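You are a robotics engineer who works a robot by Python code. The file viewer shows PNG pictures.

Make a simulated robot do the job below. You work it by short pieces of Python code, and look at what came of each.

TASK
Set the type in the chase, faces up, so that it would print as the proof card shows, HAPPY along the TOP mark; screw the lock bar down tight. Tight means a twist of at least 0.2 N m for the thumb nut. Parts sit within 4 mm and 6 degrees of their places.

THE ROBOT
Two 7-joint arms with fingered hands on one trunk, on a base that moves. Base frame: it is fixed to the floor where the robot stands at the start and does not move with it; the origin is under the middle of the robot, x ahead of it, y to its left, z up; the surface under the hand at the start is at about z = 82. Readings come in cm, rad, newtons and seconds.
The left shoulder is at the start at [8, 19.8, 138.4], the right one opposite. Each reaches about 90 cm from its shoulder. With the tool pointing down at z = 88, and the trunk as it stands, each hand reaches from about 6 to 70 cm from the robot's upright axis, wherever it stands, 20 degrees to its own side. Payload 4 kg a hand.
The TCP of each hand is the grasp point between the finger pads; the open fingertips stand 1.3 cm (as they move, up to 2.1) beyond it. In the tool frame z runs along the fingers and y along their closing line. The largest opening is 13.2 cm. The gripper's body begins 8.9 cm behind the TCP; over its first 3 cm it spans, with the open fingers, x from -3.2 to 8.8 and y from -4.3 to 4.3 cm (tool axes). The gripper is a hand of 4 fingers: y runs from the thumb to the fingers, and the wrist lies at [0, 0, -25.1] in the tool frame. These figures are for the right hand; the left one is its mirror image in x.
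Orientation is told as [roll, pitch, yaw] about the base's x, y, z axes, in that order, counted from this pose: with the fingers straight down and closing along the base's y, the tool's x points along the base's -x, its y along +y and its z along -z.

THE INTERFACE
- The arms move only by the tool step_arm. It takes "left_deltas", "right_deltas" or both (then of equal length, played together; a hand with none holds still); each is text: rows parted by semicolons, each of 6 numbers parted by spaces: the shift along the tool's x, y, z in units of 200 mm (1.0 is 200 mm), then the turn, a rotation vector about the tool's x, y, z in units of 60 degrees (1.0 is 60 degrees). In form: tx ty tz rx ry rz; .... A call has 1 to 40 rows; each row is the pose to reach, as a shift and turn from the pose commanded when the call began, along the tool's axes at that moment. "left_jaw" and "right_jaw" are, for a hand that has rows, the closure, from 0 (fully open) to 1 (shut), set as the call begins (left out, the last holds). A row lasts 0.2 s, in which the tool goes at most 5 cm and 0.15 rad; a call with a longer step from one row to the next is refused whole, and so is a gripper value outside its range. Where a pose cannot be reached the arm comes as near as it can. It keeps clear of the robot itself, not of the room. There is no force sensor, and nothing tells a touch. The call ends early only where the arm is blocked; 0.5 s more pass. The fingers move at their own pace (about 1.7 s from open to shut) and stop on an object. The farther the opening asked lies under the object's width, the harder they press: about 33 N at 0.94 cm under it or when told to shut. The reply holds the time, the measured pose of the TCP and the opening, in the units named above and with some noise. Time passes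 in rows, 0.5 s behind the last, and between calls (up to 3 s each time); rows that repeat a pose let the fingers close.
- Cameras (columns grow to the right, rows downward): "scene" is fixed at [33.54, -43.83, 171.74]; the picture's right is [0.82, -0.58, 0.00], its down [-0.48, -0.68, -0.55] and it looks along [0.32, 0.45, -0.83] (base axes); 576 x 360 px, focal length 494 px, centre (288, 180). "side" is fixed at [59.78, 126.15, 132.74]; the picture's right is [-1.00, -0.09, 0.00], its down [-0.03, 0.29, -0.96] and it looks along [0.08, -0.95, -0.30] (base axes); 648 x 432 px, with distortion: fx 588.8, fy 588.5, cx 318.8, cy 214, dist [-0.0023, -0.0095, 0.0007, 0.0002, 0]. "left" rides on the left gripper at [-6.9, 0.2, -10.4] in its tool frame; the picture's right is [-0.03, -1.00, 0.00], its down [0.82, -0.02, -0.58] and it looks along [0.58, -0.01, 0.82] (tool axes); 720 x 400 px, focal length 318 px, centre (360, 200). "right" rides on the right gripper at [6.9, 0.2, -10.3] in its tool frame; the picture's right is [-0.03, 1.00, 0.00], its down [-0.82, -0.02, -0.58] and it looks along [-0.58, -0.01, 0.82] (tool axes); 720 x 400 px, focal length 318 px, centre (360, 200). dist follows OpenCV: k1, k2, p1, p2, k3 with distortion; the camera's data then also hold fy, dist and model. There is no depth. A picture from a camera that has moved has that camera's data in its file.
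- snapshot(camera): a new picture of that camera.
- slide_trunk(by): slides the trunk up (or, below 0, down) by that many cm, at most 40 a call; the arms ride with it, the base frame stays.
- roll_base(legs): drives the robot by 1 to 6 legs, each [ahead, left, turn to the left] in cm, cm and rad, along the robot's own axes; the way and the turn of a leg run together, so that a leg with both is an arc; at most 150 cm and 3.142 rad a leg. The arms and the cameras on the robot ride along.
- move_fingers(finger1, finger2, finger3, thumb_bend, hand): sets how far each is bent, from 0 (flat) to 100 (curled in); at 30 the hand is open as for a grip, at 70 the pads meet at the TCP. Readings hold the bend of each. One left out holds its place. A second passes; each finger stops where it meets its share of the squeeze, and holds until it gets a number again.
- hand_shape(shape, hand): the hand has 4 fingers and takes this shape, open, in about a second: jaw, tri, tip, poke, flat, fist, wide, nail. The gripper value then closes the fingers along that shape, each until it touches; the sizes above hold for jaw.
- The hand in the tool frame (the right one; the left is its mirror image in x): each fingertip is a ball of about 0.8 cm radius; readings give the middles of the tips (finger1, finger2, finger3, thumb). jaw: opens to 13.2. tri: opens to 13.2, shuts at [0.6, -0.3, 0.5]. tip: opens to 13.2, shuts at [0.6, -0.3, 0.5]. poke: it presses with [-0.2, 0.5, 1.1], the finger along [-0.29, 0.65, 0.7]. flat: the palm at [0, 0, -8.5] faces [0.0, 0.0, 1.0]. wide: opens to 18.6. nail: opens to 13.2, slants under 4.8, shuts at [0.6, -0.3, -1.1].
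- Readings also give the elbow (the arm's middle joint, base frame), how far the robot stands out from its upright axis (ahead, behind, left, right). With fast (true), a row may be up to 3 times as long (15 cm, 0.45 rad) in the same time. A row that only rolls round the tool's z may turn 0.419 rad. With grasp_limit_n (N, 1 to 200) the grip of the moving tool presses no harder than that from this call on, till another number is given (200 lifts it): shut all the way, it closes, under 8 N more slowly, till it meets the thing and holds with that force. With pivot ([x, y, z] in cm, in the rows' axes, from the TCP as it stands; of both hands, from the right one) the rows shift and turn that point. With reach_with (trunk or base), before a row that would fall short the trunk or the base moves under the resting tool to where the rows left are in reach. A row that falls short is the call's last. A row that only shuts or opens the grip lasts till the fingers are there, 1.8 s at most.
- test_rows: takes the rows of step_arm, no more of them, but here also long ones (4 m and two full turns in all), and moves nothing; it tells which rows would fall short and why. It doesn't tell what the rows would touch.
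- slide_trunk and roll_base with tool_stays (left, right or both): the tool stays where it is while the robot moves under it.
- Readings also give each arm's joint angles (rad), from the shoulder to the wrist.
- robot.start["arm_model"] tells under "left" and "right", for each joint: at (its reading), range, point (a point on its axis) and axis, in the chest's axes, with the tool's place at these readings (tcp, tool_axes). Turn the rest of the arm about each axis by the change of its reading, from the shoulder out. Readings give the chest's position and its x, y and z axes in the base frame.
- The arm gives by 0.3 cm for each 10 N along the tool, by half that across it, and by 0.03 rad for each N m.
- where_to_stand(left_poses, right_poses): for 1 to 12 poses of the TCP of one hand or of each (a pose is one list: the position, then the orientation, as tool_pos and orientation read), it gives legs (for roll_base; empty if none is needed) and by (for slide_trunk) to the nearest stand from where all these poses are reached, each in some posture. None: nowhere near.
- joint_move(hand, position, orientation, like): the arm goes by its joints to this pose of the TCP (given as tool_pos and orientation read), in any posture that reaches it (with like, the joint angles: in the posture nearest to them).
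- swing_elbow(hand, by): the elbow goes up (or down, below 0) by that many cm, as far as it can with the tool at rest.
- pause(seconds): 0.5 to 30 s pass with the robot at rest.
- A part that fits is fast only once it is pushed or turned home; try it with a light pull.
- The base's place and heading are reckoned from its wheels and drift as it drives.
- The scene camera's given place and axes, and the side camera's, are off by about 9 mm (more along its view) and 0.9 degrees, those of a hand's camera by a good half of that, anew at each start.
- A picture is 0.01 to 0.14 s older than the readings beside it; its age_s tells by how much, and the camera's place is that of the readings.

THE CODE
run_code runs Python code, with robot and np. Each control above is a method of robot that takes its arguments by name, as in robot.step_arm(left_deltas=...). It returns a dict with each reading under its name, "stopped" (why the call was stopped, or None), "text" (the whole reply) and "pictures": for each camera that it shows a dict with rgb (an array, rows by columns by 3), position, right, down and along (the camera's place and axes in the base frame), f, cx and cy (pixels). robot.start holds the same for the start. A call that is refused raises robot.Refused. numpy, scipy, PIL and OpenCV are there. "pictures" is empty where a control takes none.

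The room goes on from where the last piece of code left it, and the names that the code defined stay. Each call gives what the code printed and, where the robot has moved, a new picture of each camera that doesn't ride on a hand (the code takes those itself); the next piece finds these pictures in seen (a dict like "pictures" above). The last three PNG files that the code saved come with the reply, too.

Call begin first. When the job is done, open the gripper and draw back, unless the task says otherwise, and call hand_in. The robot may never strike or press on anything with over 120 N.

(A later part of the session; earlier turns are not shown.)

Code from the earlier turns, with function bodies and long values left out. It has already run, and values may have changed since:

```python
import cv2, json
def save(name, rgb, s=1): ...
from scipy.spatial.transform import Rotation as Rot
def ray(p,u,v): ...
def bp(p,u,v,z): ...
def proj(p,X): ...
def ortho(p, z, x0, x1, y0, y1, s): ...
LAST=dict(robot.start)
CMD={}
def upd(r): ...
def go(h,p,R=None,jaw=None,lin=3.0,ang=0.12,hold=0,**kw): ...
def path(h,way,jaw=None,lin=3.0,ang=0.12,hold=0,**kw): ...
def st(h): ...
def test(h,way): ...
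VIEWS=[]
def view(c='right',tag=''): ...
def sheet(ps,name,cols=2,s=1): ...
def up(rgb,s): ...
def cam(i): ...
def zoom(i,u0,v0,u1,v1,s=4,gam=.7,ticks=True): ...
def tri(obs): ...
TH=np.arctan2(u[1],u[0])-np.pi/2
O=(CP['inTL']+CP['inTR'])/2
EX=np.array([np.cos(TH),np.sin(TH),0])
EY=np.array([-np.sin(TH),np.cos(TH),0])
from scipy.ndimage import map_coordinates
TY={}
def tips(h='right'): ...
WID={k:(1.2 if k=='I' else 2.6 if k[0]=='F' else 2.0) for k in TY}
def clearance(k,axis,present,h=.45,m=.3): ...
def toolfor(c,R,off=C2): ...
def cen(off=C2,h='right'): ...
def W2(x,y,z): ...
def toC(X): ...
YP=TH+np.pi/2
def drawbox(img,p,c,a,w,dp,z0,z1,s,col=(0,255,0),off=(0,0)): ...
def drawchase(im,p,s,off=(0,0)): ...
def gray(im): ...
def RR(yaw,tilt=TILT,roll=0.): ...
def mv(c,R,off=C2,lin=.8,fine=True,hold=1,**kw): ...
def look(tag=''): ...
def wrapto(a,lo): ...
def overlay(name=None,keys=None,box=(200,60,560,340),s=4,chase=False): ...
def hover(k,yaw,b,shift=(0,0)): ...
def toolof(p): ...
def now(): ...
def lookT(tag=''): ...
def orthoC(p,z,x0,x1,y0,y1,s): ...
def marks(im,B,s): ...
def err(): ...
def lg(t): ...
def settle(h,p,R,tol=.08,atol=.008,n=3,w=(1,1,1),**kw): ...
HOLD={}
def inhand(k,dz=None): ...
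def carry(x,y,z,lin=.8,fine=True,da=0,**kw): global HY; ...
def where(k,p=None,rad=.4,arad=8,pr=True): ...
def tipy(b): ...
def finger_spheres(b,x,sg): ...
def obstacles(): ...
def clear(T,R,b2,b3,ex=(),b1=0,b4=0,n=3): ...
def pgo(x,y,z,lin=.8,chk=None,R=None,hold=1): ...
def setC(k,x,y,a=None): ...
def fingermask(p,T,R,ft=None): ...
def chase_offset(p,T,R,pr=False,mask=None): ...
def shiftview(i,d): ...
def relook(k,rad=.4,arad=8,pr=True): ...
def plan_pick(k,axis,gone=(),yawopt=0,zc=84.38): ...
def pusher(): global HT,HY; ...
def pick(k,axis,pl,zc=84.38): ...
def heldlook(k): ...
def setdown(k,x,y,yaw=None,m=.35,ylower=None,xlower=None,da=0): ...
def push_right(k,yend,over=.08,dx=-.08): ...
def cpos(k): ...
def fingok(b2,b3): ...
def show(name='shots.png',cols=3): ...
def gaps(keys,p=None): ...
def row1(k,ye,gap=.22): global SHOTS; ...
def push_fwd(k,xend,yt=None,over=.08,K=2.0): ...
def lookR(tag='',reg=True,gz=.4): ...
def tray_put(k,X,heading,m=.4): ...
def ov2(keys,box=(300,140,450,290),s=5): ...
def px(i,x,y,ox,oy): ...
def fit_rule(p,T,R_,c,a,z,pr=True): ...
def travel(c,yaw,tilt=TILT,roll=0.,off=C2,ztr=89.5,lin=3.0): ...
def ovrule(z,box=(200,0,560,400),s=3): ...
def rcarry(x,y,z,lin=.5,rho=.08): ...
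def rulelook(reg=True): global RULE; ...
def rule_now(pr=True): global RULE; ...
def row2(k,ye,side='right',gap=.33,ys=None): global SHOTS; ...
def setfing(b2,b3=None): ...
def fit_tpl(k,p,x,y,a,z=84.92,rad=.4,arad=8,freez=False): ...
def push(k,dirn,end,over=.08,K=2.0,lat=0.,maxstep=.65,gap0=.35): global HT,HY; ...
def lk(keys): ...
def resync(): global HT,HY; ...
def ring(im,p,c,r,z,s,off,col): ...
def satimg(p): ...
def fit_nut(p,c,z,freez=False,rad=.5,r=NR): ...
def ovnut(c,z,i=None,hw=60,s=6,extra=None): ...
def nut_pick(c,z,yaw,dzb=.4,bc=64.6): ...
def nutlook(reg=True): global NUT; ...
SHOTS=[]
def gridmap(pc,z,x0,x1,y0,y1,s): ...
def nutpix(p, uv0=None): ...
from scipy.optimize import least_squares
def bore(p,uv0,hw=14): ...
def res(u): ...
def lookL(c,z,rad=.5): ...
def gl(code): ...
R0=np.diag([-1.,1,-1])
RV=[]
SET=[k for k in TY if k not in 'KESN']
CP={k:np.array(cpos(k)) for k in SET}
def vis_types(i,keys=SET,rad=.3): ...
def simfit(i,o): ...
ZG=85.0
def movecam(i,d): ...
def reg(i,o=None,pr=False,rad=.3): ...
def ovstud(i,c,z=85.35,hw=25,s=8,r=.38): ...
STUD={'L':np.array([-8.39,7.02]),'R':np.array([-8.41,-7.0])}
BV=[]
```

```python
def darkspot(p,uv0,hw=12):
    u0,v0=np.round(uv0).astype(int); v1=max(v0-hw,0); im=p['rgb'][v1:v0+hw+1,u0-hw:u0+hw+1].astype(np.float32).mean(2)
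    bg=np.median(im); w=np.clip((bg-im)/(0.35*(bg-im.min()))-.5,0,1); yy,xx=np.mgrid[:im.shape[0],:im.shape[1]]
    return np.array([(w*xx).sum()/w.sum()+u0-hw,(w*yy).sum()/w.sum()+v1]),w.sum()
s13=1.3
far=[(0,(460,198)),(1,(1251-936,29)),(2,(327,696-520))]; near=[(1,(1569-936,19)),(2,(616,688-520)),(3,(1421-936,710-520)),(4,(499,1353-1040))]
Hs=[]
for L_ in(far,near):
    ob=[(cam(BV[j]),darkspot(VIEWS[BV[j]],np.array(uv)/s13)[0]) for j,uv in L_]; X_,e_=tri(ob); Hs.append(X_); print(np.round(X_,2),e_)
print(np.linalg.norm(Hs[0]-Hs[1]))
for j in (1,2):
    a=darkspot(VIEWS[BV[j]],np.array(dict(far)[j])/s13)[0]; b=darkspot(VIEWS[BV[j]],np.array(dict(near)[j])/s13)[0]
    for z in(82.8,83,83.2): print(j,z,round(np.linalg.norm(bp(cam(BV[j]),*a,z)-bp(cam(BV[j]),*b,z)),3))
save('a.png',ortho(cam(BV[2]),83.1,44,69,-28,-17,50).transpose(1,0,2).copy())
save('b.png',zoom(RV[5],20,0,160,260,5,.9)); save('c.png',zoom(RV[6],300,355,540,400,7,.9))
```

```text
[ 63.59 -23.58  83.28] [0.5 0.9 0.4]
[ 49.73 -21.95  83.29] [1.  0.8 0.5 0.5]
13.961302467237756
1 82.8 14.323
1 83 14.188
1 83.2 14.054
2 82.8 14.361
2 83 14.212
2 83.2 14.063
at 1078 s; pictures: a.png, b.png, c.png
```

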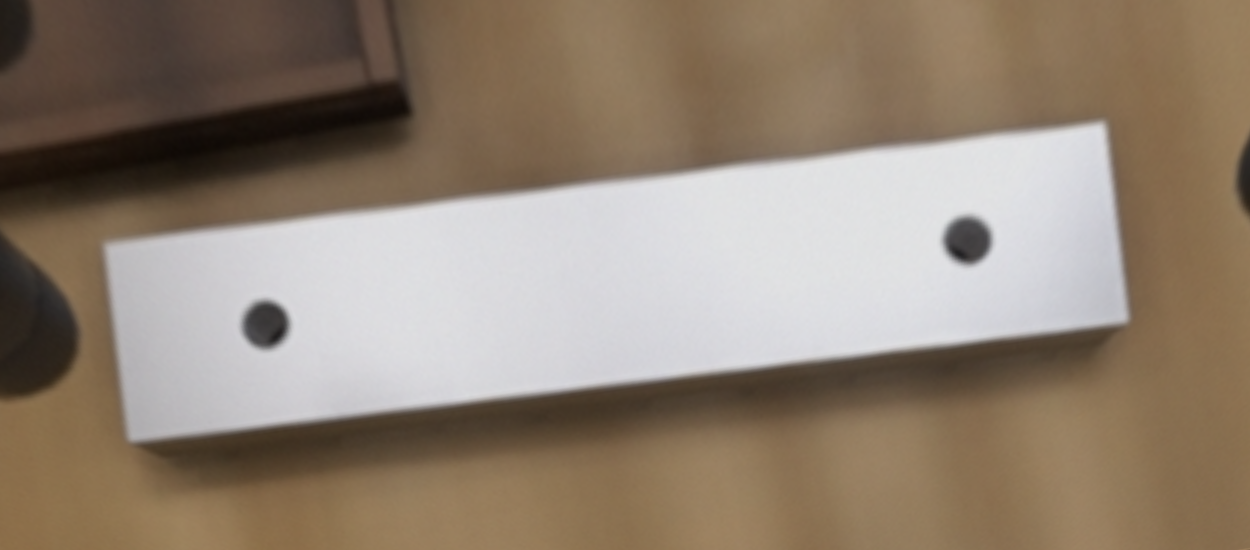

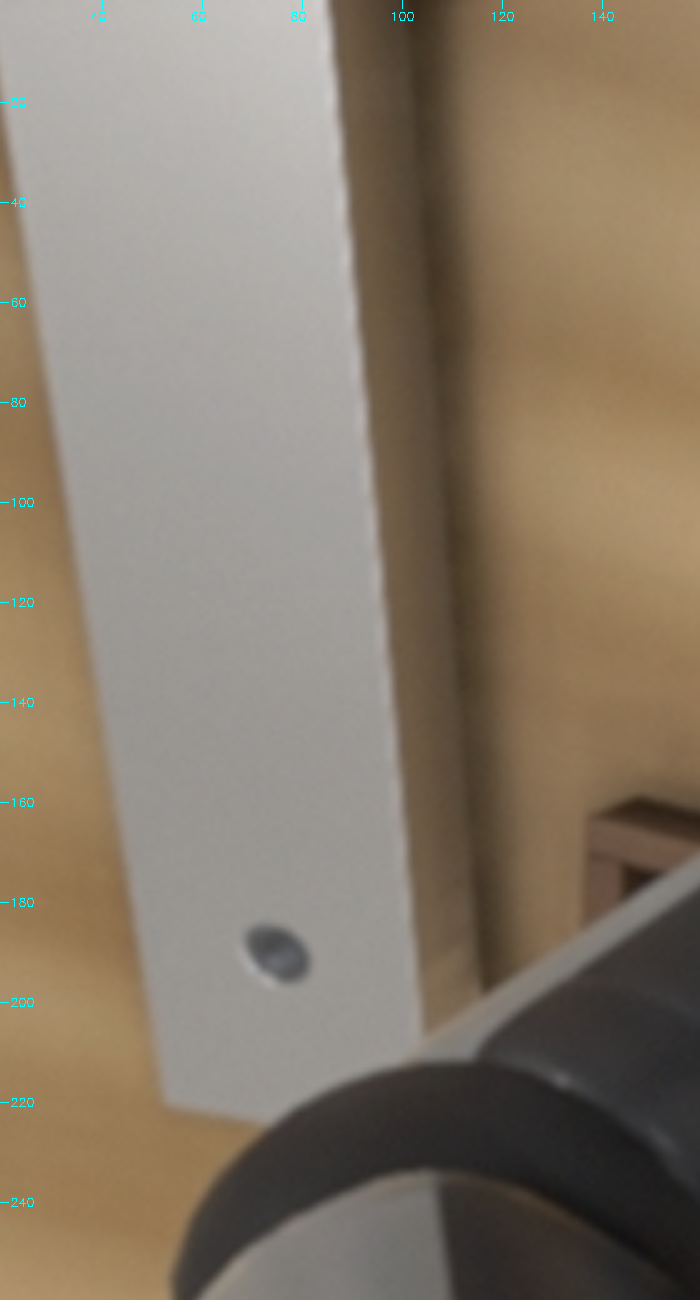

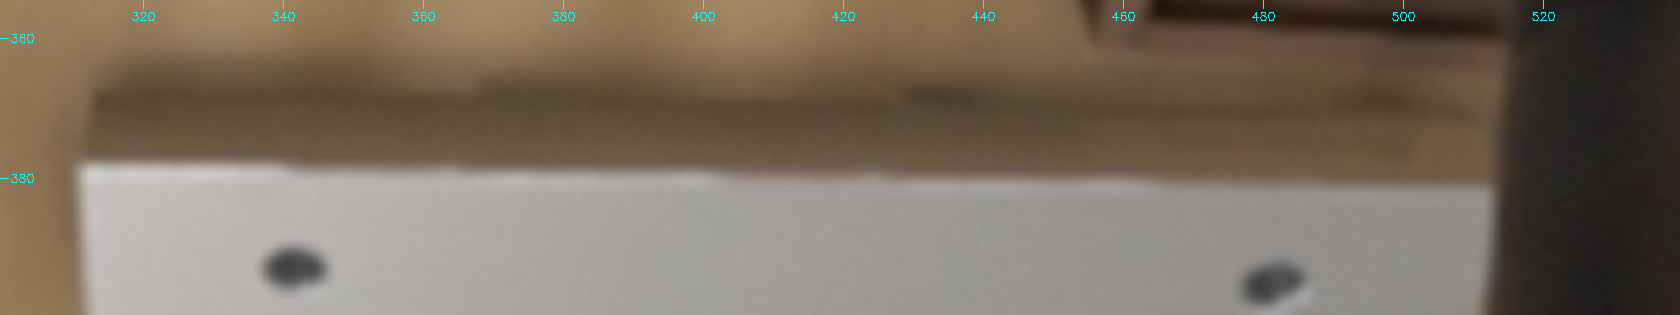

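```python
BARC=(Hs[0]+Hs[1])/2; BARC[2]=83.28; BARA=np.arctan2(*(Hs[0]-Hs[1])[[1,0]]); print(BARC,BARA)
def bar_edges(p,Tb,Rb,mask=None,win=.3):
    """edge points of the bar's top face: list of (kind, local point, local normal, uv)"""
    img=cv2.GaussianBlur(np.sqrt(p['rgb'].astype(np.float32)),(0,0),.6); Ls=[]
    for sg in(1,-1):
        for x in np.arange(-9.6,9.61,.4): Ls.append(('e',[x,2*sg,0],[0,sg,0]))
        for y in np.arange(-1.6,1.61,.4): Ls.append(('e',[10*sg,y,0],[sg,0,0]))
        for a in np.arange(0,6.28,np.pi/8): Ls.append(('h%d'%sg,[7*sg+.46*np.cos(a),.46*np.sin(a),0],[np.cos(a),np.sin(a),0]))
    out=[]
    for kd,x,n in Ls:
        w=win if kd=='e' else min(win,.25); off=np.arange(-w,w+1e-6,.01); x=np.array(x,float); n=np.array(n,float); uv=proj(p,Tb+(x+off[:,None]*n)@Rb.T)
        if (uv<2).any() or (uv[:,0]>717).any() or (uv[:,1]>397).any(): continue
        if mask is not None and mask[uv[:,1].astype(int),uv[:,0].astype(int)].any(): continue
        g_=np.stack([map_coordinates(img[...,c],[uv[:,1],uv[:,0]],order=1) for c in range(3)],-1)**2; G_=np.linalg.norm(g_[6:]-g_[:-6],axis=-1); j=G_.argmax()
        if j<2 or j>len(G_)-3 or G_[j]<12: continue
        sel=(G_>.7*G_[j])&(abs(np.arange(len(G_))-j)<9); e=(off[3:-3][sel]*G_[sel]).sum()/G_[sel].sum()
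        out.append((kd,x,n,proj(p,Tb+Rb@(x+e*n))))
    return out
def fit_bar(p,Tb,Rb,mask=None,sz=.1,sr=(.01,.01),wins=(.4,.2),pr=True):
    T0,Rb0=Tb.copy(),Rb.copy(); d=np.zeros(8)
    for w in wins:
        E=bar_edges(p,Tb,Rb,mask,w); rays=[ray(p,*e[3]) for e in E]; o=rays[0][0]; D=np.array([r_[1] for r_ in rays]); Xl=np.array([e[1] for e in E]); Nl=np.array([e[2] for e in E]); ish=np.array([e[0]!='e' for e in E])
        def f(d):
            T_=T0+d[:3]; R_=Rb0@Rot.from_rotvec(d[3:6]).as_matrix(); ol=R_.T@(o-T_); Dl=D@R_; P_=ol+Dl*(-ol[2]/Dl[:,2:3])
            return np.r_[(((P_-Xl)*Nl).sum(1)-np.where(ish,d[6],d[7]))/.03,d[2]/sz,d[3]/sr[0],d[4]/sr[1],d[6]/.05,d[7]/.02]
        s_=least_squares(f,d,loss='soft_l1'); d=s_.x; Tb=T0+d[:3]; Rb=Rb0@Rot.from_rotvec(d[3:6]).as_matrix()
    if pr: print('  bar fit n %d (holes %d) d'%(len(E),ish.sum()),np.round(d,3),'res %.3f'%(np.median(abs(s_.fun[:-5]))*.03))
    return Tb,Rb
def ovbar(i,Tb,Rb,s=2,studs=False):
    p=cam(i); im=up(VIEWS[i]['rgb'],s).copy(); t=np.linspace(0,2*np.pi,40)
    Ls=[np.array([[x,2*sg,0] for sg in(1,-1) for x in np.linspace(-10,10,30)[::sg]]+[[-10,2,0]])]+[np.stack([7*sg+.46*np.cos(t),.46*np.sin(t),0*t],1) for sg in(1,-1)]
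    for L_ in Ls: cv2.polylines(im,[np.round((proj(p,Tb+L_@Rb.T)+.5)*s*16-8).astype(np.int32)],False,(0,255,0),1,cv2.LINE_AA,4)
    if studs:
        for c in STUD.values(): ring(im,p,W2(*c,0),.3,85.35,s,np.zeros(2),(255,0,0))
    return im
Rz=lambda a: Rot.from_rotvec([0,0,a]).as_matrix()
for i in BV:
    Tb,Rb=fit_bar(cam(i),BARC,Rz(BARA),fingermask(cam(i),*VIEWS[i]['tool']))
BOFF=np.array([-1.4,0,.5-.17])     # bar's top centre in the tool frame
Rg=RR(BARA,0.)
travel(BARC+[0,0,6],BARA,0.,off=BOFF,ztr=89)
go('right',toolfor(BARC+[0,0,2.2],Rg,BOFF),Rg,jaw=.6,lin=.8,hold=3,grasp_limit_n=200); print(tips())
p,(T,R_)=lookT('bar'); Tb,Rb=fit_bar(p,BARC,Rz(BARA),fingermask(p,T,R_)); print(np.round(R_.T@(Tb-T),2),np.round(Rot.from_matrix(R_.T@Rb@R0).as_rotvec(),4))
save('a.png',ovbar(len(VIEWS)-1,Tb,Rb))
```

```text
[ 56.65791071 -22.76629854  83.28      ] -0.11714296815897868
  bar fit n 85 (holes 16) d [-0.016  0.054 -0.008 -0.002 -0.001 -0.004 -0.023 -0.002] res 0.005
  bar fit n 93 (holes 31) d [-0.027 -0.021  0.014 -0.001 -0.001 -0.002 -0.006 -0.009] res 0.004
  bar fit n 143 (holes 32) d [ 0.013  0.045 -0.007  0.005  0.001 -0.002 -0.001 -0.003] res 0.005
  bar fit n 83 (holes 16) d [-0.029 -0.05  -0.014 -0.005 -0.014 -0.002 -0.016  0.007] res 0.008
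  bar fit n 103 (holes 16) d [ 0.015 -0.023 -0.009  0.008 -0.004 -0.002 -0.014  0.002] res 0.005
[[ 1.79  3.31  0.54]
 [-1.81  3.26  0.46]
 [-1.8  -3.33  0.51]
 [ 1.87 -3.48  0.55]]
  bar fit n 121 (holes 29) d [ 0.089 -0.049 -0.072 -0.007  0.002 -0.004 -0.009  0.01 ] res 0.007
[-1.54  0.    2.63] [ 0.0029 -0.0031  0.0035]
at 1086 s; pictures: scene, side, a.png
```

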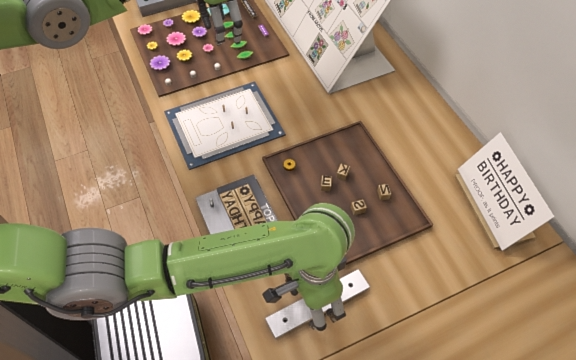

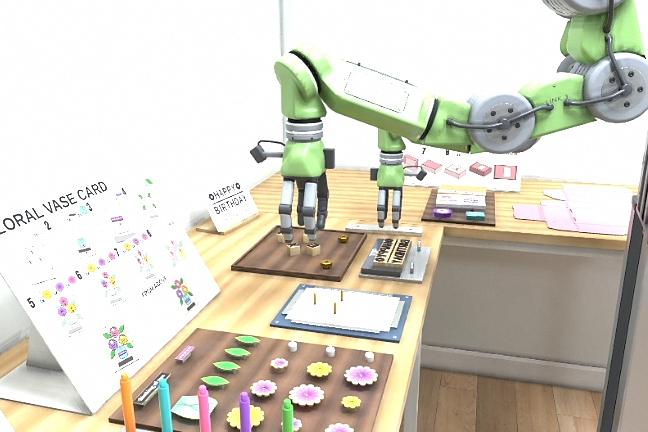

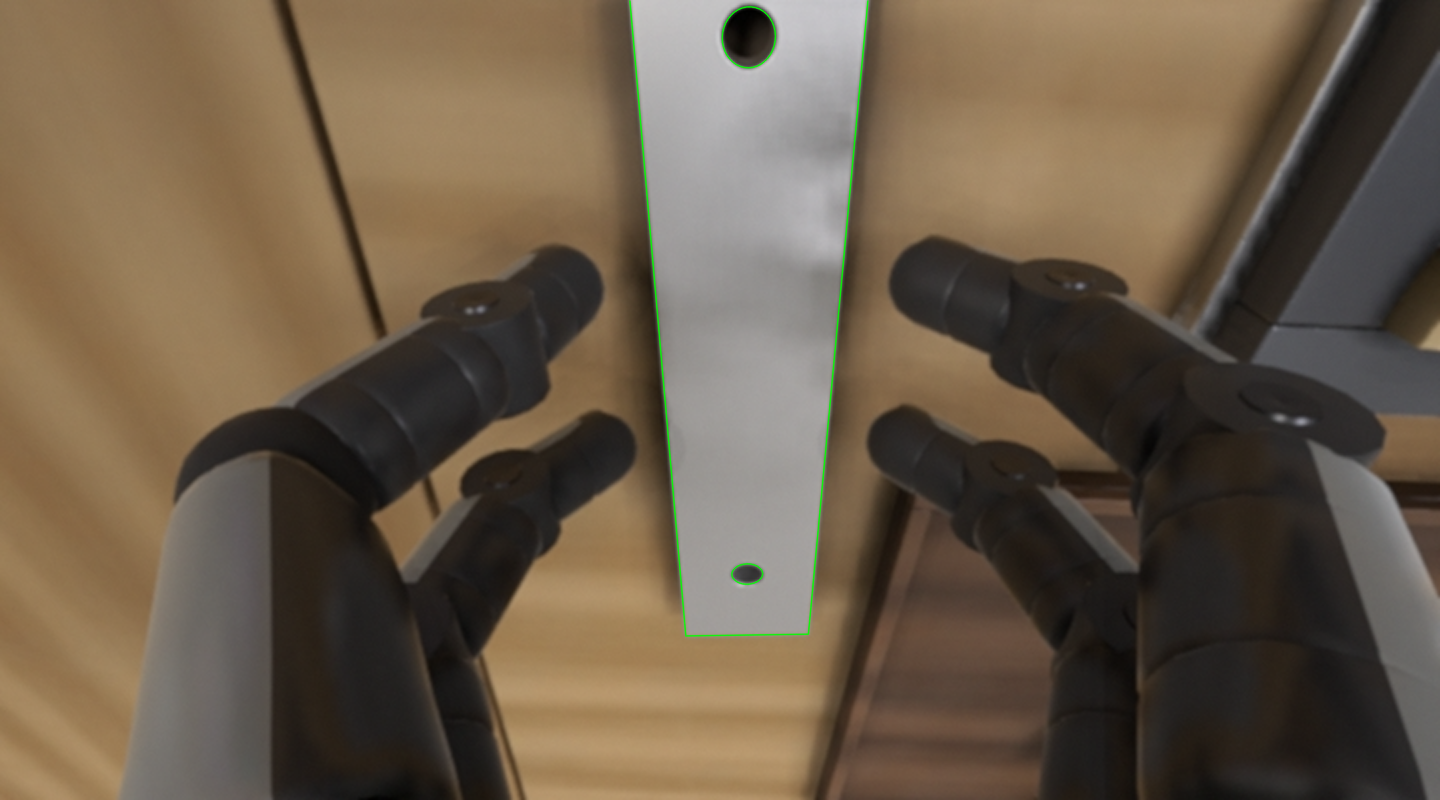

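```python
def barlook(Tb0=None,Rb0=None,pr=True,**kw):
    p,(T,R_)=lookT('bar')
    if Tb0 is None: Tb0,Rb0=T+R_@HOLD['B'],R_@HOLD['RB']
    Tb,Rb=fit_bar(p,Tb0,Rb0,fingermask(p,T,R_),pr=pr,**kw); HOLD['B']=R_.T@(Tb-T); HOLD['RB']=R_.T@Rb
    print('  in tool',np.round(HOLD['B'],2),np.round(Rot.from_matrix(HOLD['RB']@R0).as_rotvec(),4),'tips',tips().tolist()); return Tb,Rb
go('right',CMD['right'][0]+[0,0,-2.25],Rg,lin=.4,hold=2); Tb,Rb=barlook(BARC,Rz(BARA))
dz=HOLD['B'][2]-.30
if abs(dz)>.06: go('right',CMD['right'][0]+[0,0,-dz],Rg,lin=.4,hold=2); Tb,Rb=barlook(BARC,Rz(BARA))
go('right',CMD['right'][0],Rg,jaw=.8,hold=6); Tb,Rb=barlook(); print(LAST['right_width'])
go('right',CMD['right'][0]+[0,0,1.2],Rg,lin=.3,hold=3); Tb,Rb=barlook(sz=.2,sr=(.03,.03)); print(np.round(Tb,2))
upd(robot.pause(seconds=3)); Tb,Rb=barlook(sz=.2,sr=(.03,.03)); st('right')
save('a.png',ovbar(len(VIEWS)-1,Tb,Rb))
```

```text
bar fit n 122 (holes 29) d [ 0.04   0.016 -0.085  0.001  0.001 -0.004 -0.006  0.005] res 0.008
  in tool [-1.52 -0.01  0.4 ] [-0.0046 -0.0014  0.0035] tips [[1.85, 3.47, 0.45], [-1.82, 3.43, 0.45], [-1.8, -3.37, 0.55], [1.87, -3.48, 0.55]]
  bar fit n 119 (holes 29) d [ 0.22   0.121 -0.048  0.005  0.001 -0.003 -0.006  0.005] res 0.008
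  in tool [-1.46  0.04  0.29] [-0.0083 -0.0004  0.0034] tips [[1.85, 3.47, 0.45], [-1.82, 3.43, 0.45], [-1.8, -3.37, 0.55], [1.87, -3.48, 0.55]]
  bar fit n 97 (holes 29) d [ 0.023  0.038  0.102 -0.019  0.002 -0.003 -0.007  0.009] res 0.006
  in tool [-1.48  0.08  0.19] [0.0107 0.002  0.0063] tips [[1.82, 2.48, 0.49], [-1.79, 2.53, 0.51], [-1.77, -2.41, 0.41], [1.81, -2.37, 0.42]]
3.55
  bar fit n 90 (holes 28) d [-0.162  0.016  0.099  0.     0.     0.    -0.032 -0.012] res 0.008
  in tool [-1.32  0.08  0.09] [0.0103 0.002  0.0059] tips [[1.82, 2.48, 0.49], [-1.79, 2.53, 0.51], [-1.77, -2.41, 0.41], [1.81, -2.37, 0.42]]
[ 56.62 -22.59  84.67]
  bar fit n 88 (holes 27) d [-0.002 -0.001 -0.003 -0.001 -0.001 -0.    -0.031 -0.012] res 0.007
  in tool [-1.31  0.08  0.1 ] [0.011  0.0012 0.006 ] tips [[1.82, 2.48, 0.49], [-1.79, 2.53, 0.51], [-1.77, -2.41, 0.41], [1.81, -2.37, 0.42]]
right pos [55.16, -22.53, 84.8] ori [-0.003, 0.005, -0.116] w 3.55 cmd [ 55.27 -22.6   84.66] [ 0.     0.    -0.117] q [0.133, -0.148, 0.696, 1.091, 2.47, 2.009, 0.595] elbow [26.84, -9.66, 111.82] t 1095.7
at 1096 s; pictures: scene, side, a.png
```

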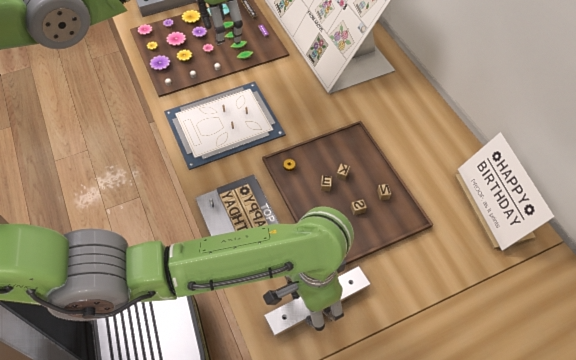

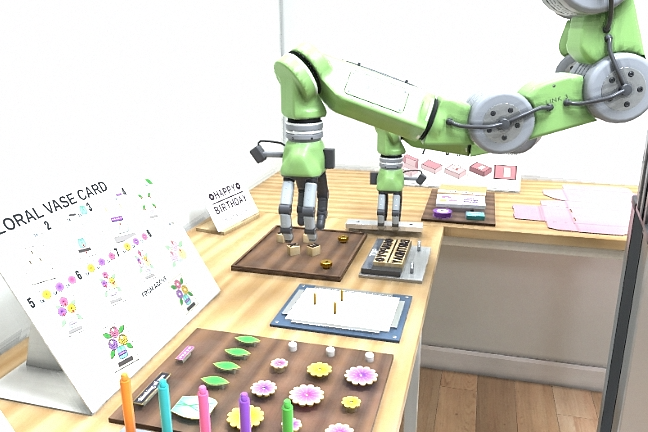

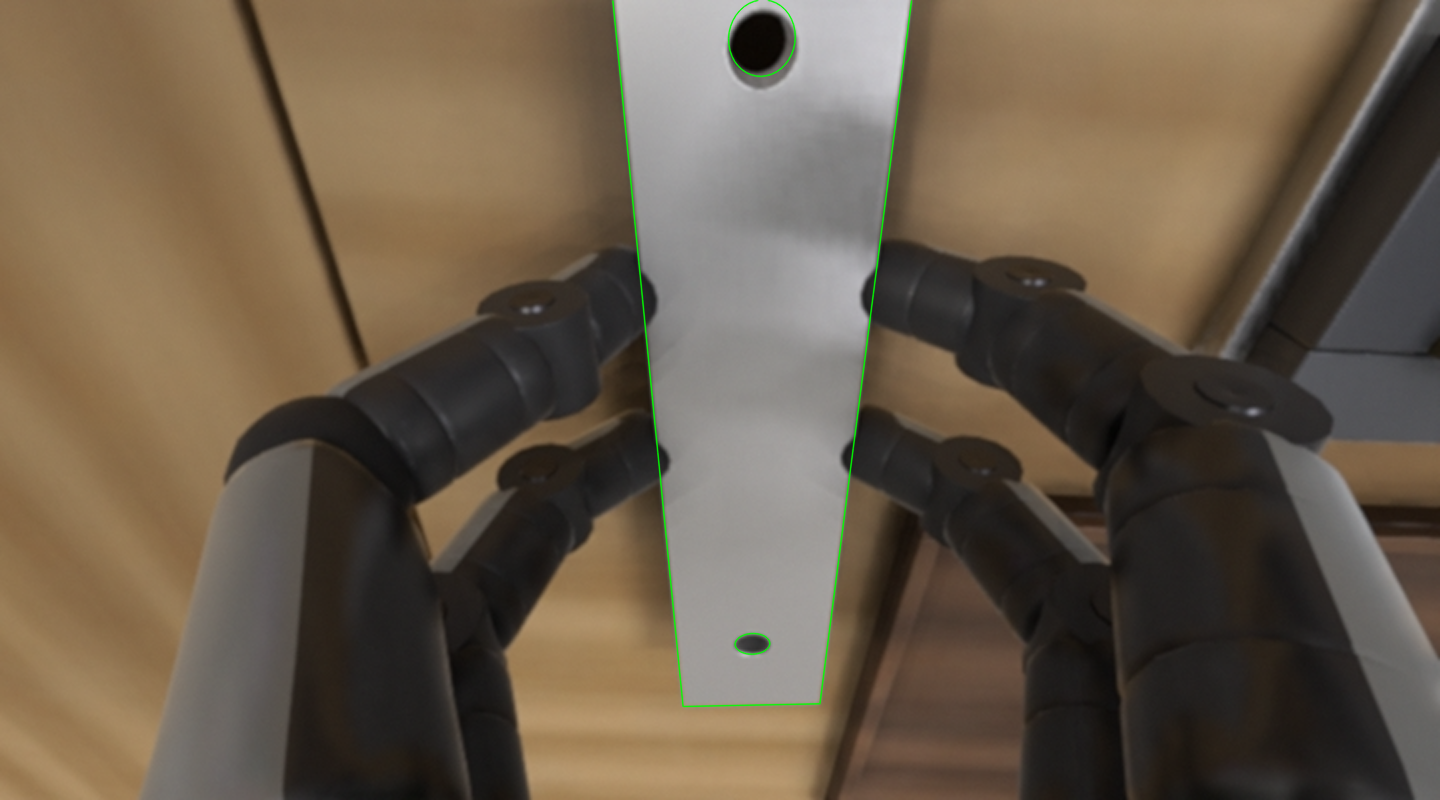

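```python
HOLD['B']=np.array([-1.48,.08,.19]); Tb,Rb=barlook(wins=(.12,.1),sr=(.01,.01))
i=len(VIEWS)-1; im=ovbar(i,Tb,Rb,6); ring(im,cam(i),Tb+Rb@[-7,0,0],.45,(Tb+Rb@[-7,0,-1.3])[2],6,np.zeros(2),(255,0,0))
save('b.png',np.vstack([im[:420,1700:2900],im[1750:2200,1700:2900]]))
def bartool(x,y,z,a=0.):
    """tool pose that puts the bar's top centre at chase (x,y,z), level, turned by a"""
    R_=Rz(YP+a)@HOLD['RB'].T; return W2(x,y,z)-R_@HOLD['B'],R_
BX,BY=(STUD['L']+STUD['R'])/2; BA_=-(STUD['L'][0]-STUD['R'][0])/14; print(BX,BY,BA_)
T0,R0_=CMD['right']; Tf,Rf=bartool(BX,BY,88.3,BA_)
way=[(np.array([*T0[:2],88.5]),R0_),(np.array([54,-13,88.5]),RR(.65,0)),(Tf,Rf)]
t=test('right',way+[bartool(BX,BY,86.3,BA_)]); print(t[:100])
assert t.startswith('every')
path('right',way[:1],lin=.8); path('right',way[1:],lin=1.2,ang=.08,hold=3); HY,HT=YP,0.; st('right')
p,(T,R_)=lookT('bar'); i=len(VIEWS)-1; reg(i,pr=True); T,R_=VIEWS[i]['tool']; Tb,Rb=T+R_@HOLD['B'],R_@HOLD['RB']
print('holes',np.round(toC(Tb+Rb@[7,0,-1.3]),2),np.round(toC(Tb+Rb@[-7,0,-1.3]),2))
save('a.png',ovbar(i,Tb,Rb,2,True))
```

```text
bar fit n 90 (holes 27) d [-0.017  0.008  0.028 -0.006  0.002 -0.     0.005  0.002] res 0.007
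  in tool [-1.46  0.09  0.16] [0.0167 0.003  0.0063] tips [[1.82, 2.48, 0.49], [-1.79, 2.53, 0.51], [-1.77, -2.41, 0.41], [1.81, -2.37, 0.42]]
-8.4 0.009999999999999787 -0.0014285714285713982
every row is in reach
right fingertips at the last pose, as now bent (base frame): [[46.8, -3.2, 86.
right pos [49.56, -1.83, 88.58] ori [0.016, -0.001, 1.393] w 3.55 cmd [49.69 -1.92 88.46] [ 0.017 -0.003  1.396] q [-0.417, -0.583, 0.993, 1.312, 2.395, 2.161, -0.449] elbow [19.23, -5.56, 112.62] t 1102.4
  reg: too few 1
holes [-8.41  7.01 87.01] [-8.48 -6.99 87.04]
at 1102 s; pictures: scene, side, b.png, a.png
```

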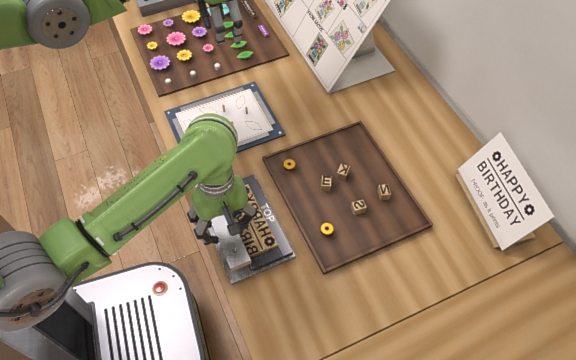

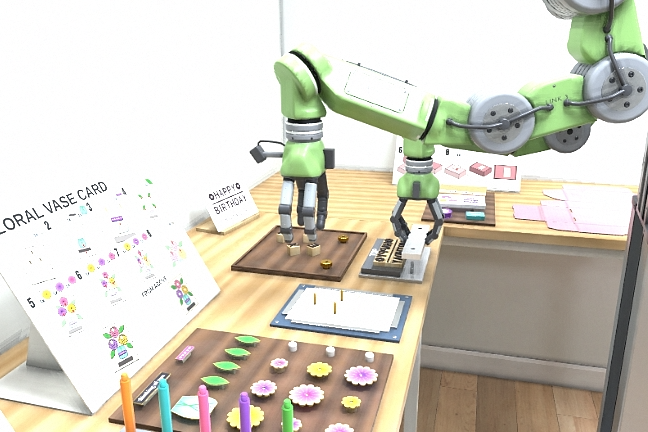

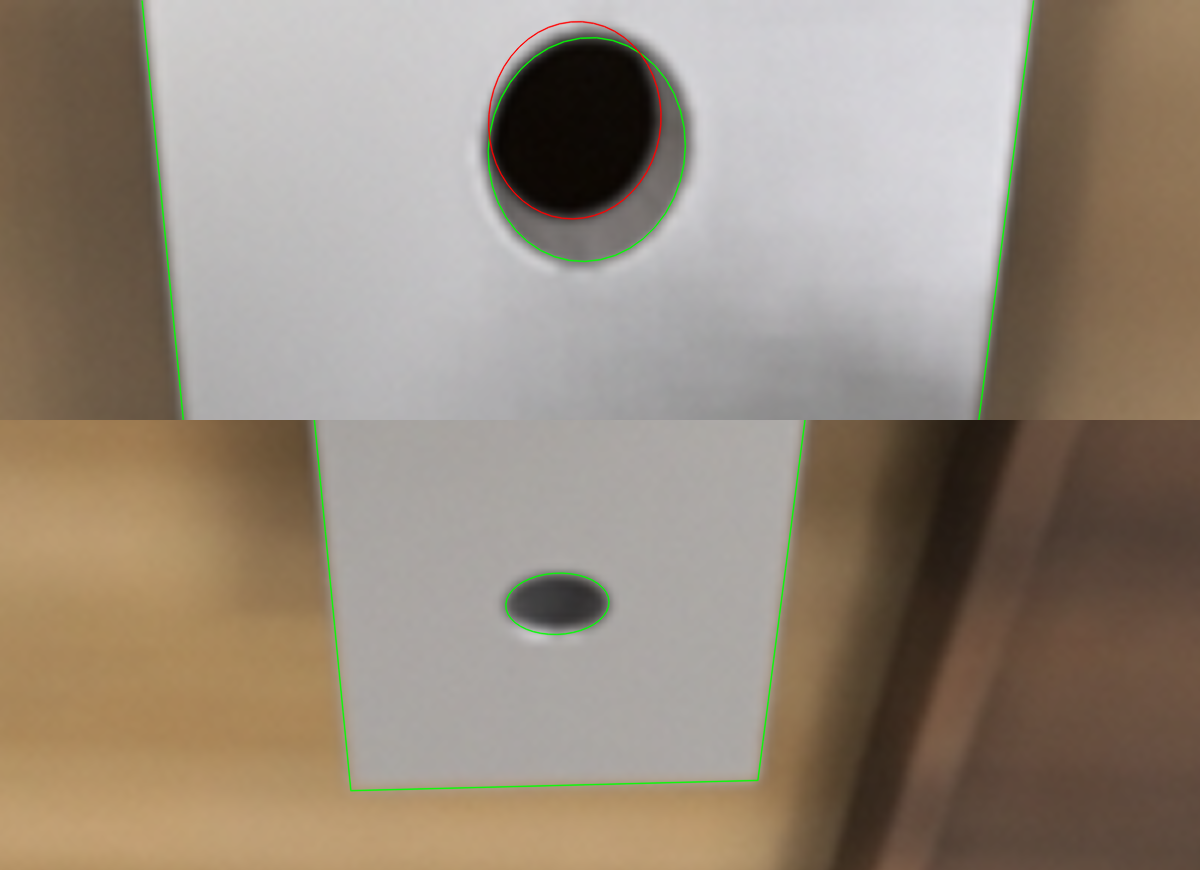

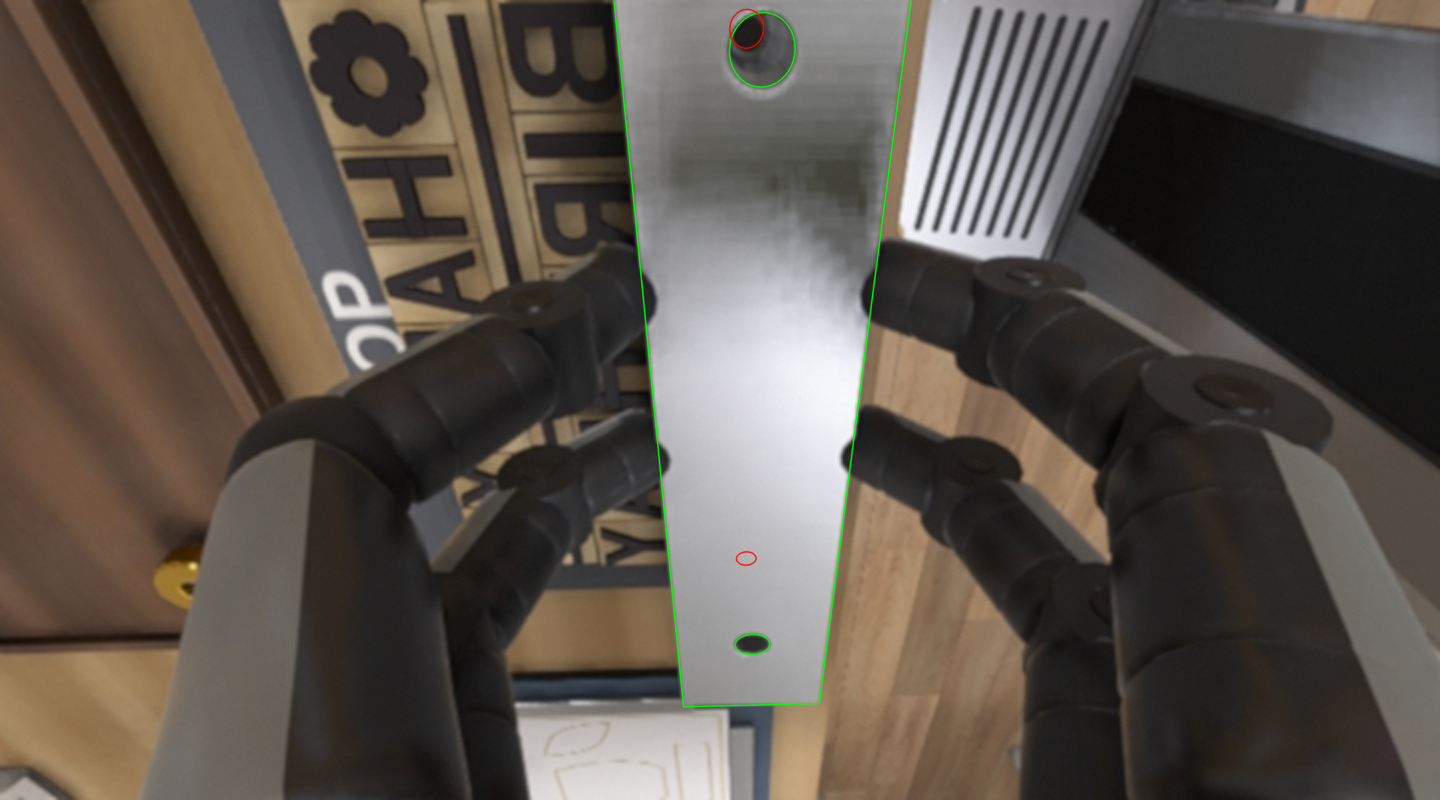

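```python
GS=25; gx=np.arange(-.05,-6.25,-1/GS); gy=np.arange(7.55,-7.6,-1/GS); GX,GY=np.meshgrid(gx,gy,indexing='ij')
GP=O[None,None]+GX[...,None]*EX+GY[...,None]*EY; GP[...,2]=ZG
def warpG(p,mask):
    uv=proj(p,GP).astype(np.float32); g_=cv2.remap(p['rgb'][...,0].astype(np.float32),uv[...,0],uv[...,1],cv2.INTER_CUBIC)
    ok=(uv[...,0]>2)&(uv[...,0]<717)&(uv[...,1]>2)&(uv[...,1]<397)&(cv2.remap(mask,uv[...,0],uv[...,1],cv2.INTER_NEAREST)==0)
    return g_,ok,uv
def lnorm(g_,ok,sg=14):
    w=ok.astype(np.float32); bl=lambda a,s: cv2.GaussianBlur(a*w,(0,0),s)/(cv2.GaussianBlur(w,(0,0),s)+1e-4)
    g_=bl(g_,1.2); h_=g_-bl(g_,sg); return h_/(np.sqrt(bl(h_*h_,sg))+3)
acc=0;wt=0
for i in (RV[0],RV[1],RV[2],RV[4],RV[5]):
    g_,ok,_=warpG(cam(i),fingermask(cam(i),*VIEWS[i]['tool'],ft=np.array([[1.8,5,.5],[-1.8,2.8,.5],[-1.8,-2.8,.5],[1.8,-5,.5]]))); ok=cv2.erode(ok.astype(np.uint8),np.ones((9,9)))>0
    acc=acc+ok*g_/g_[ok].mean()*100; wt=wt+ok
REFG=(acc/np.maximum(wt,1)).astype(np.float32); REFOK=wt>0
def regD(i,mask,pr=True,its=8):
    tot=np.zeros(6); pri=np.r_[[.15]*3,[.003]*3]
    for it in range(its):
        pc=cam(i); g_,ok,uv=warpG(pc,mask); ok&=REFOK
        if ok.sum()<2500: print('  regD: too little seen',ok.sum()); return None
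        A=lnorm(g_,ok); B=lnorm(REFG,ok); sm=(3,2,1)[it] if it<3 else 0
        if sm: A=cv2.GaussianBlur(A,(0,0),sm); B=cv2.GaussianBlur(B,(0,0),sm)
        k_=cv2.erode(ok.astype(np.uint8),np.ones((5,5)),borderValue=0)>0; d0,d1=np.gradient((A+B)/2); gr=(-d0[k_]*GS)[:,None]*EX+(-d1[k_]*GS)[:,None]*EY
        P_=GP[k_]; D=P_-pc['position']; gr3=gr.copy(); gr3[:,2]=-(gr*D).sum(1)/D[:,2]       # slide along the ray back to the plane
        J=np.hstack([gr3,np.cross(P_-VIEWS[i]['tool'][0],gr3)]); r_=(A-B)[k_]; w=1/np.maximum(1,abs(r_)/.4)/(.3**2*60)
        d=np.linalg.solve(J.T@(J*w[:,None])+np.diag(1/pri**2),J.T@(w*r_)-tot/pri**2); movecam(i,d); tot+=d
    if pr: print('  regD n %d ncc %.2f'%(k_.sum(),np.corrcoef(A[k_],B[k_])[0,1]),np.round(tot[:3],2),np.round(tot[3:],4))
    return tot
MB=np.zeros((400,720),np.uint8)
cv2.fillPoly(MB,[(np.array([(590,0),(615,235),(585,245),(555,272),(480,280),(465,312),(320,380),(215,440),(130,800),(1440,800),(1440,0)])/2).astype(np.int32)],1)
cv2.fillPoly(MB,[(np.array([(600,512),(650,500),(660,600),(570,600)])/2).astype(np.int32)],0)
def holes(i):
    T,R_=VIEWS[i]['tool']; Tb,Rb=T+R_@HOLD['B'],R_@HOLD['RB']; a,b=toC(Tb+Rb@[7,0,-1.3]),toC(Tb+Rb@[-7,0,-1.3])
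    print('  hole L',np.round(a-[*STUD['L'],85.35],2),'hole R',np.round(b-[*STUD['R'],85.35],2),'roll %.3f'%Rb[2,1]); return Tb,Rb
i=len(VIEWS)-1; regD(i,MB); Tb,Rb=holes(i)
g_,ok,_=warpG(cam(i),MB); save('b.png',np.vstack([np.clip(REFG*1.5,0,255),np.clip(g_*ok*1.8,0,255)]).astype(np.uint8),3)
```

```text
regD n 20101 ncc 0.97 [ 0.08 -0.04  0.02] [0.0024 0.0017 0.0022]
  hole L [ 0.04 -0.04  1.7 ] hole R [ 0.02 -0.02  1.7 ] roll 0.004
at 1102 s; pictures: b.png
```

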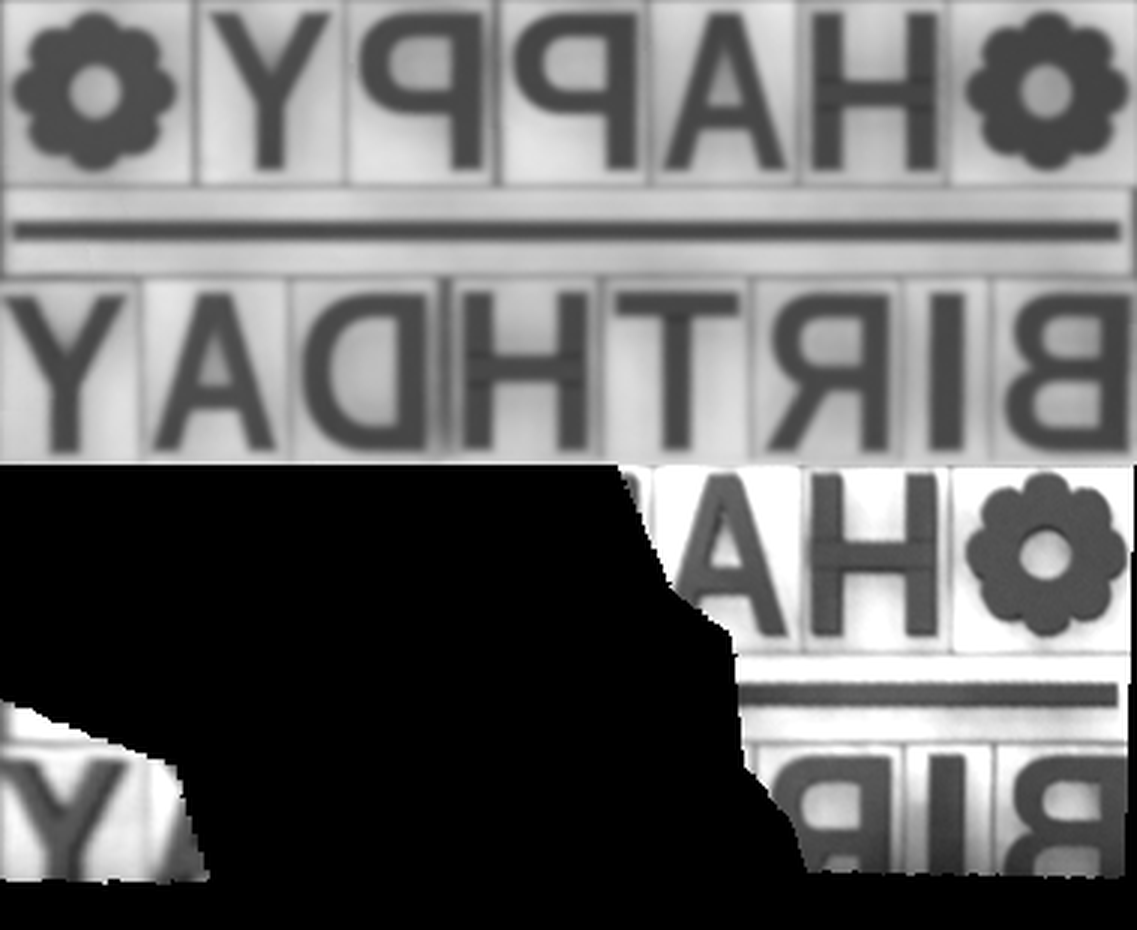

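```python
def barstep(z,dx=0.,lin=.3):
    CMD['right']=VIEWS[-1]['tool']; Tf,Rf=bartool(BX+dx,BY,z,BA_); go('right',Tf,Rf,lin=lin,hold=3); upd(robot.pause(seconds=.5))
    lookT('bar'); i=len(VIEWS)-1; regD(i,MB); Tb,Rb=holes(i)
    T,R_=VIEWS[i]['tool']; T2,R2_=fit_bar(cam(i),Tb,Rb,fingermask(cam(i),T,R_),wins=(.12,),pr=True)
    im=ovbar(i,Tb,Rb,5,True); SHOTS.append(im[:400,1600:2200]); return i
SHOTS.clear()
barstep(87.3); i=barstep(86.85); show(); save('a.png',ovbar(i,*holes(i),2,True))
```

```text
regD n 21239 ncc 0.96 [-0.06 -0.01 -0.08] [0.002  0.0022 0.001 ]
  hole L [-0.02 -0.02  0.68] hole R [-0.05  0.    0.68] roll 0.005
  bar fit n 92 (holes 28) d [ 0.011  0.003  0.006 -0.001  0.002  0.     0.004 -0.005] res 0.006
  regD n 20972 ncc 0.96 [0.01 0.04 0.1 ] [0.0022 0.0022 0.0015]
  hole L [0.01 0.   0.26] hole R [0.1  0.02 0.21] roll -0.007
  bar fit n 94 (holes 28) d [ 0.011 -0.002  0.018  0.002  0.003  0.     0.004 -0.006] res 0.005
  hole L [0.01 0.   0.26] hole R [0.1  0.02 0.21] roll -0.007
at 1106 s; pictures: scene, side, shots.png, a.png
```

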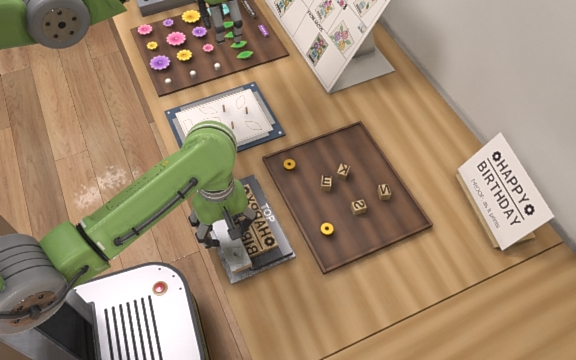

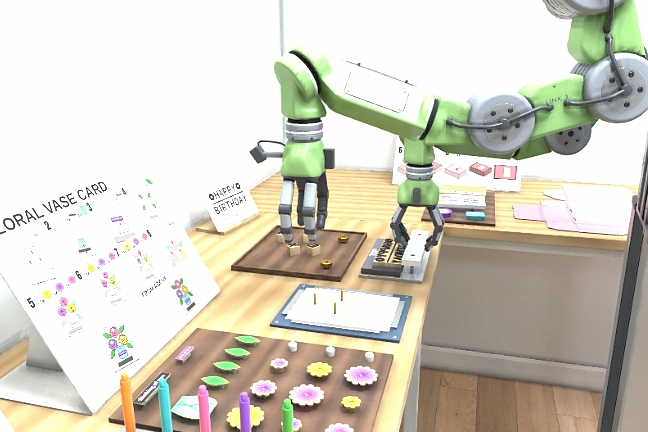

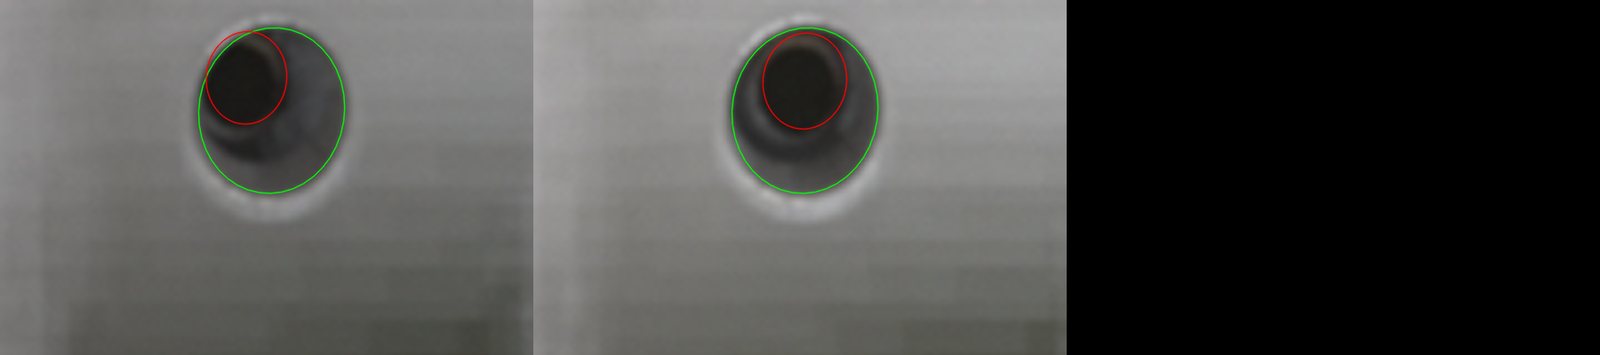

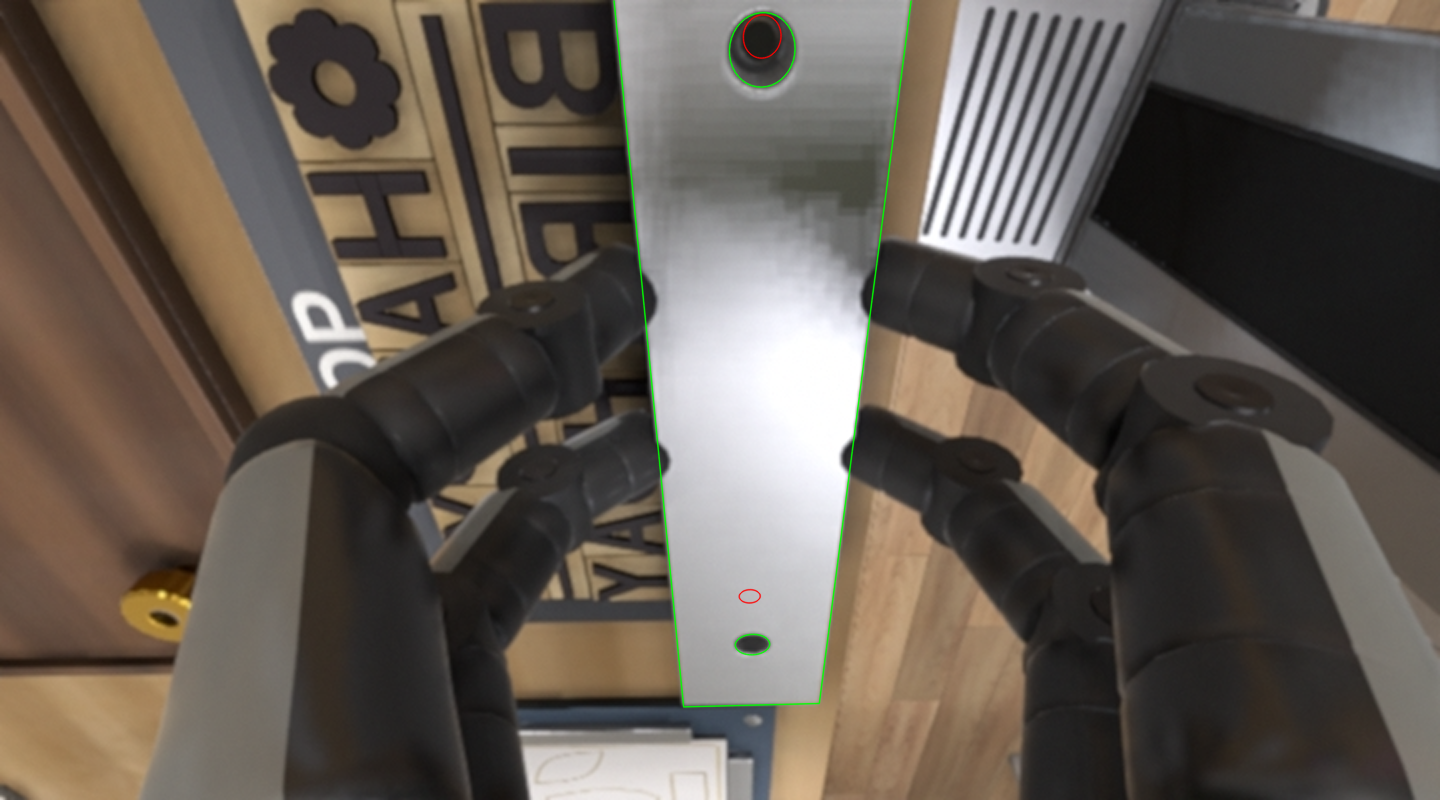

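```python
def barstep(z,dx=0.,lin=.2,g=.65):
    Tm,Rm=VIEWS[-1]['tool']; Tc,Rc=CMD['right']
    CMD['right']=(Tc+g*(Tm-Tc),Rot.from_rotvec(g*Rot.from_matrix(Rm@Rc.T).as_rotvec()).as_matrix()@Rc)
    Tf,Rf=bartool(BX+dx,BY,z,BA_); go('right',Tf,Rf,lin=lin,hold=3); upd(robot.pause(seconds=.5))
    lookT('bar'); i=len(VIEWS)-1; regD(i,MB); Tb,Rb=holes(i)
    T,R_=VIEWS[i]['tool']; T2,R2_=fit_bar(cam(i),Tb,Rb,fingermask(cam(i),T,R_),wins=(.2,.12,),pr=True)
    im=ovbar(i,Tb,Rb,5,True); SHOTS.append(im[:400,1600:2200]); return i,np.array([toC(Tb+Rb@[7,0,-1.3])[:2]-STUD['L'],toC(Tb+Rb@[-7,0,-1.3])[:2]-STUD['R']])
SHOTS.clear()
for rep in range(4):
    i,e=barstep(86.77)
    if np.linalg.norm(e,axis=1).max()<.05: break
if np.linalg.norm(e,axis=1).max()<.07: i,e=barstep(86.42,lin=.12)
show(); save('a.png',ovbar(i,*holes(i),2,True)); save('b.png',up(view('side')['rgb'],7)[1450:2050,2450:3300])
```

```text
regD n 21318 ncc 0.96 [-0.02 -0.14  0.01] [0.0023 0.0023 0.0013]
  hole L [-0.03  0.03  0.15] hole R [-0.02  0.05  0.11] roll -0.000
  bar fit n 100 (holes 30) d [ 0.01   0.006 -0.009  0.003  0.002  0.    -0.001 -0.003] res 0.006
  regD n 21053 ncc 0.96 [ 0.09 -0.03 -0.04] [0.0013 0.0021 0.0003]
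  hole L [ 0.02 -0.03  0.12] hole R [ 0.04 -0.01  0.09] roll 0.000
  bar fit n 101 (holes 31) d [ 0.018  0.002 -0.012  0.002  0.     0.001 -0.001 -0.002] res 0.005
  regD n 20935 ncc 0.95 [0.03 0.01 0.01] [0.0023 0.0015 0.0021]
  hole L [-0.05 -0.04 -0.18] hole R [-0.03 -0.02 -0.24] roll -0.001
  bar fit n 101 (holes 31) d [ 0.019  0.004 -0.018  0.002 -0.001  0.001 -0.001 -0.002] res 0.005
  hole L [-0.05 -0.04 -0.18] hole R [-0.03 -0.02 -0.24] roll -0.001
at 1111 s; pictures: scene, side, shots.png, a.png, b.png
```

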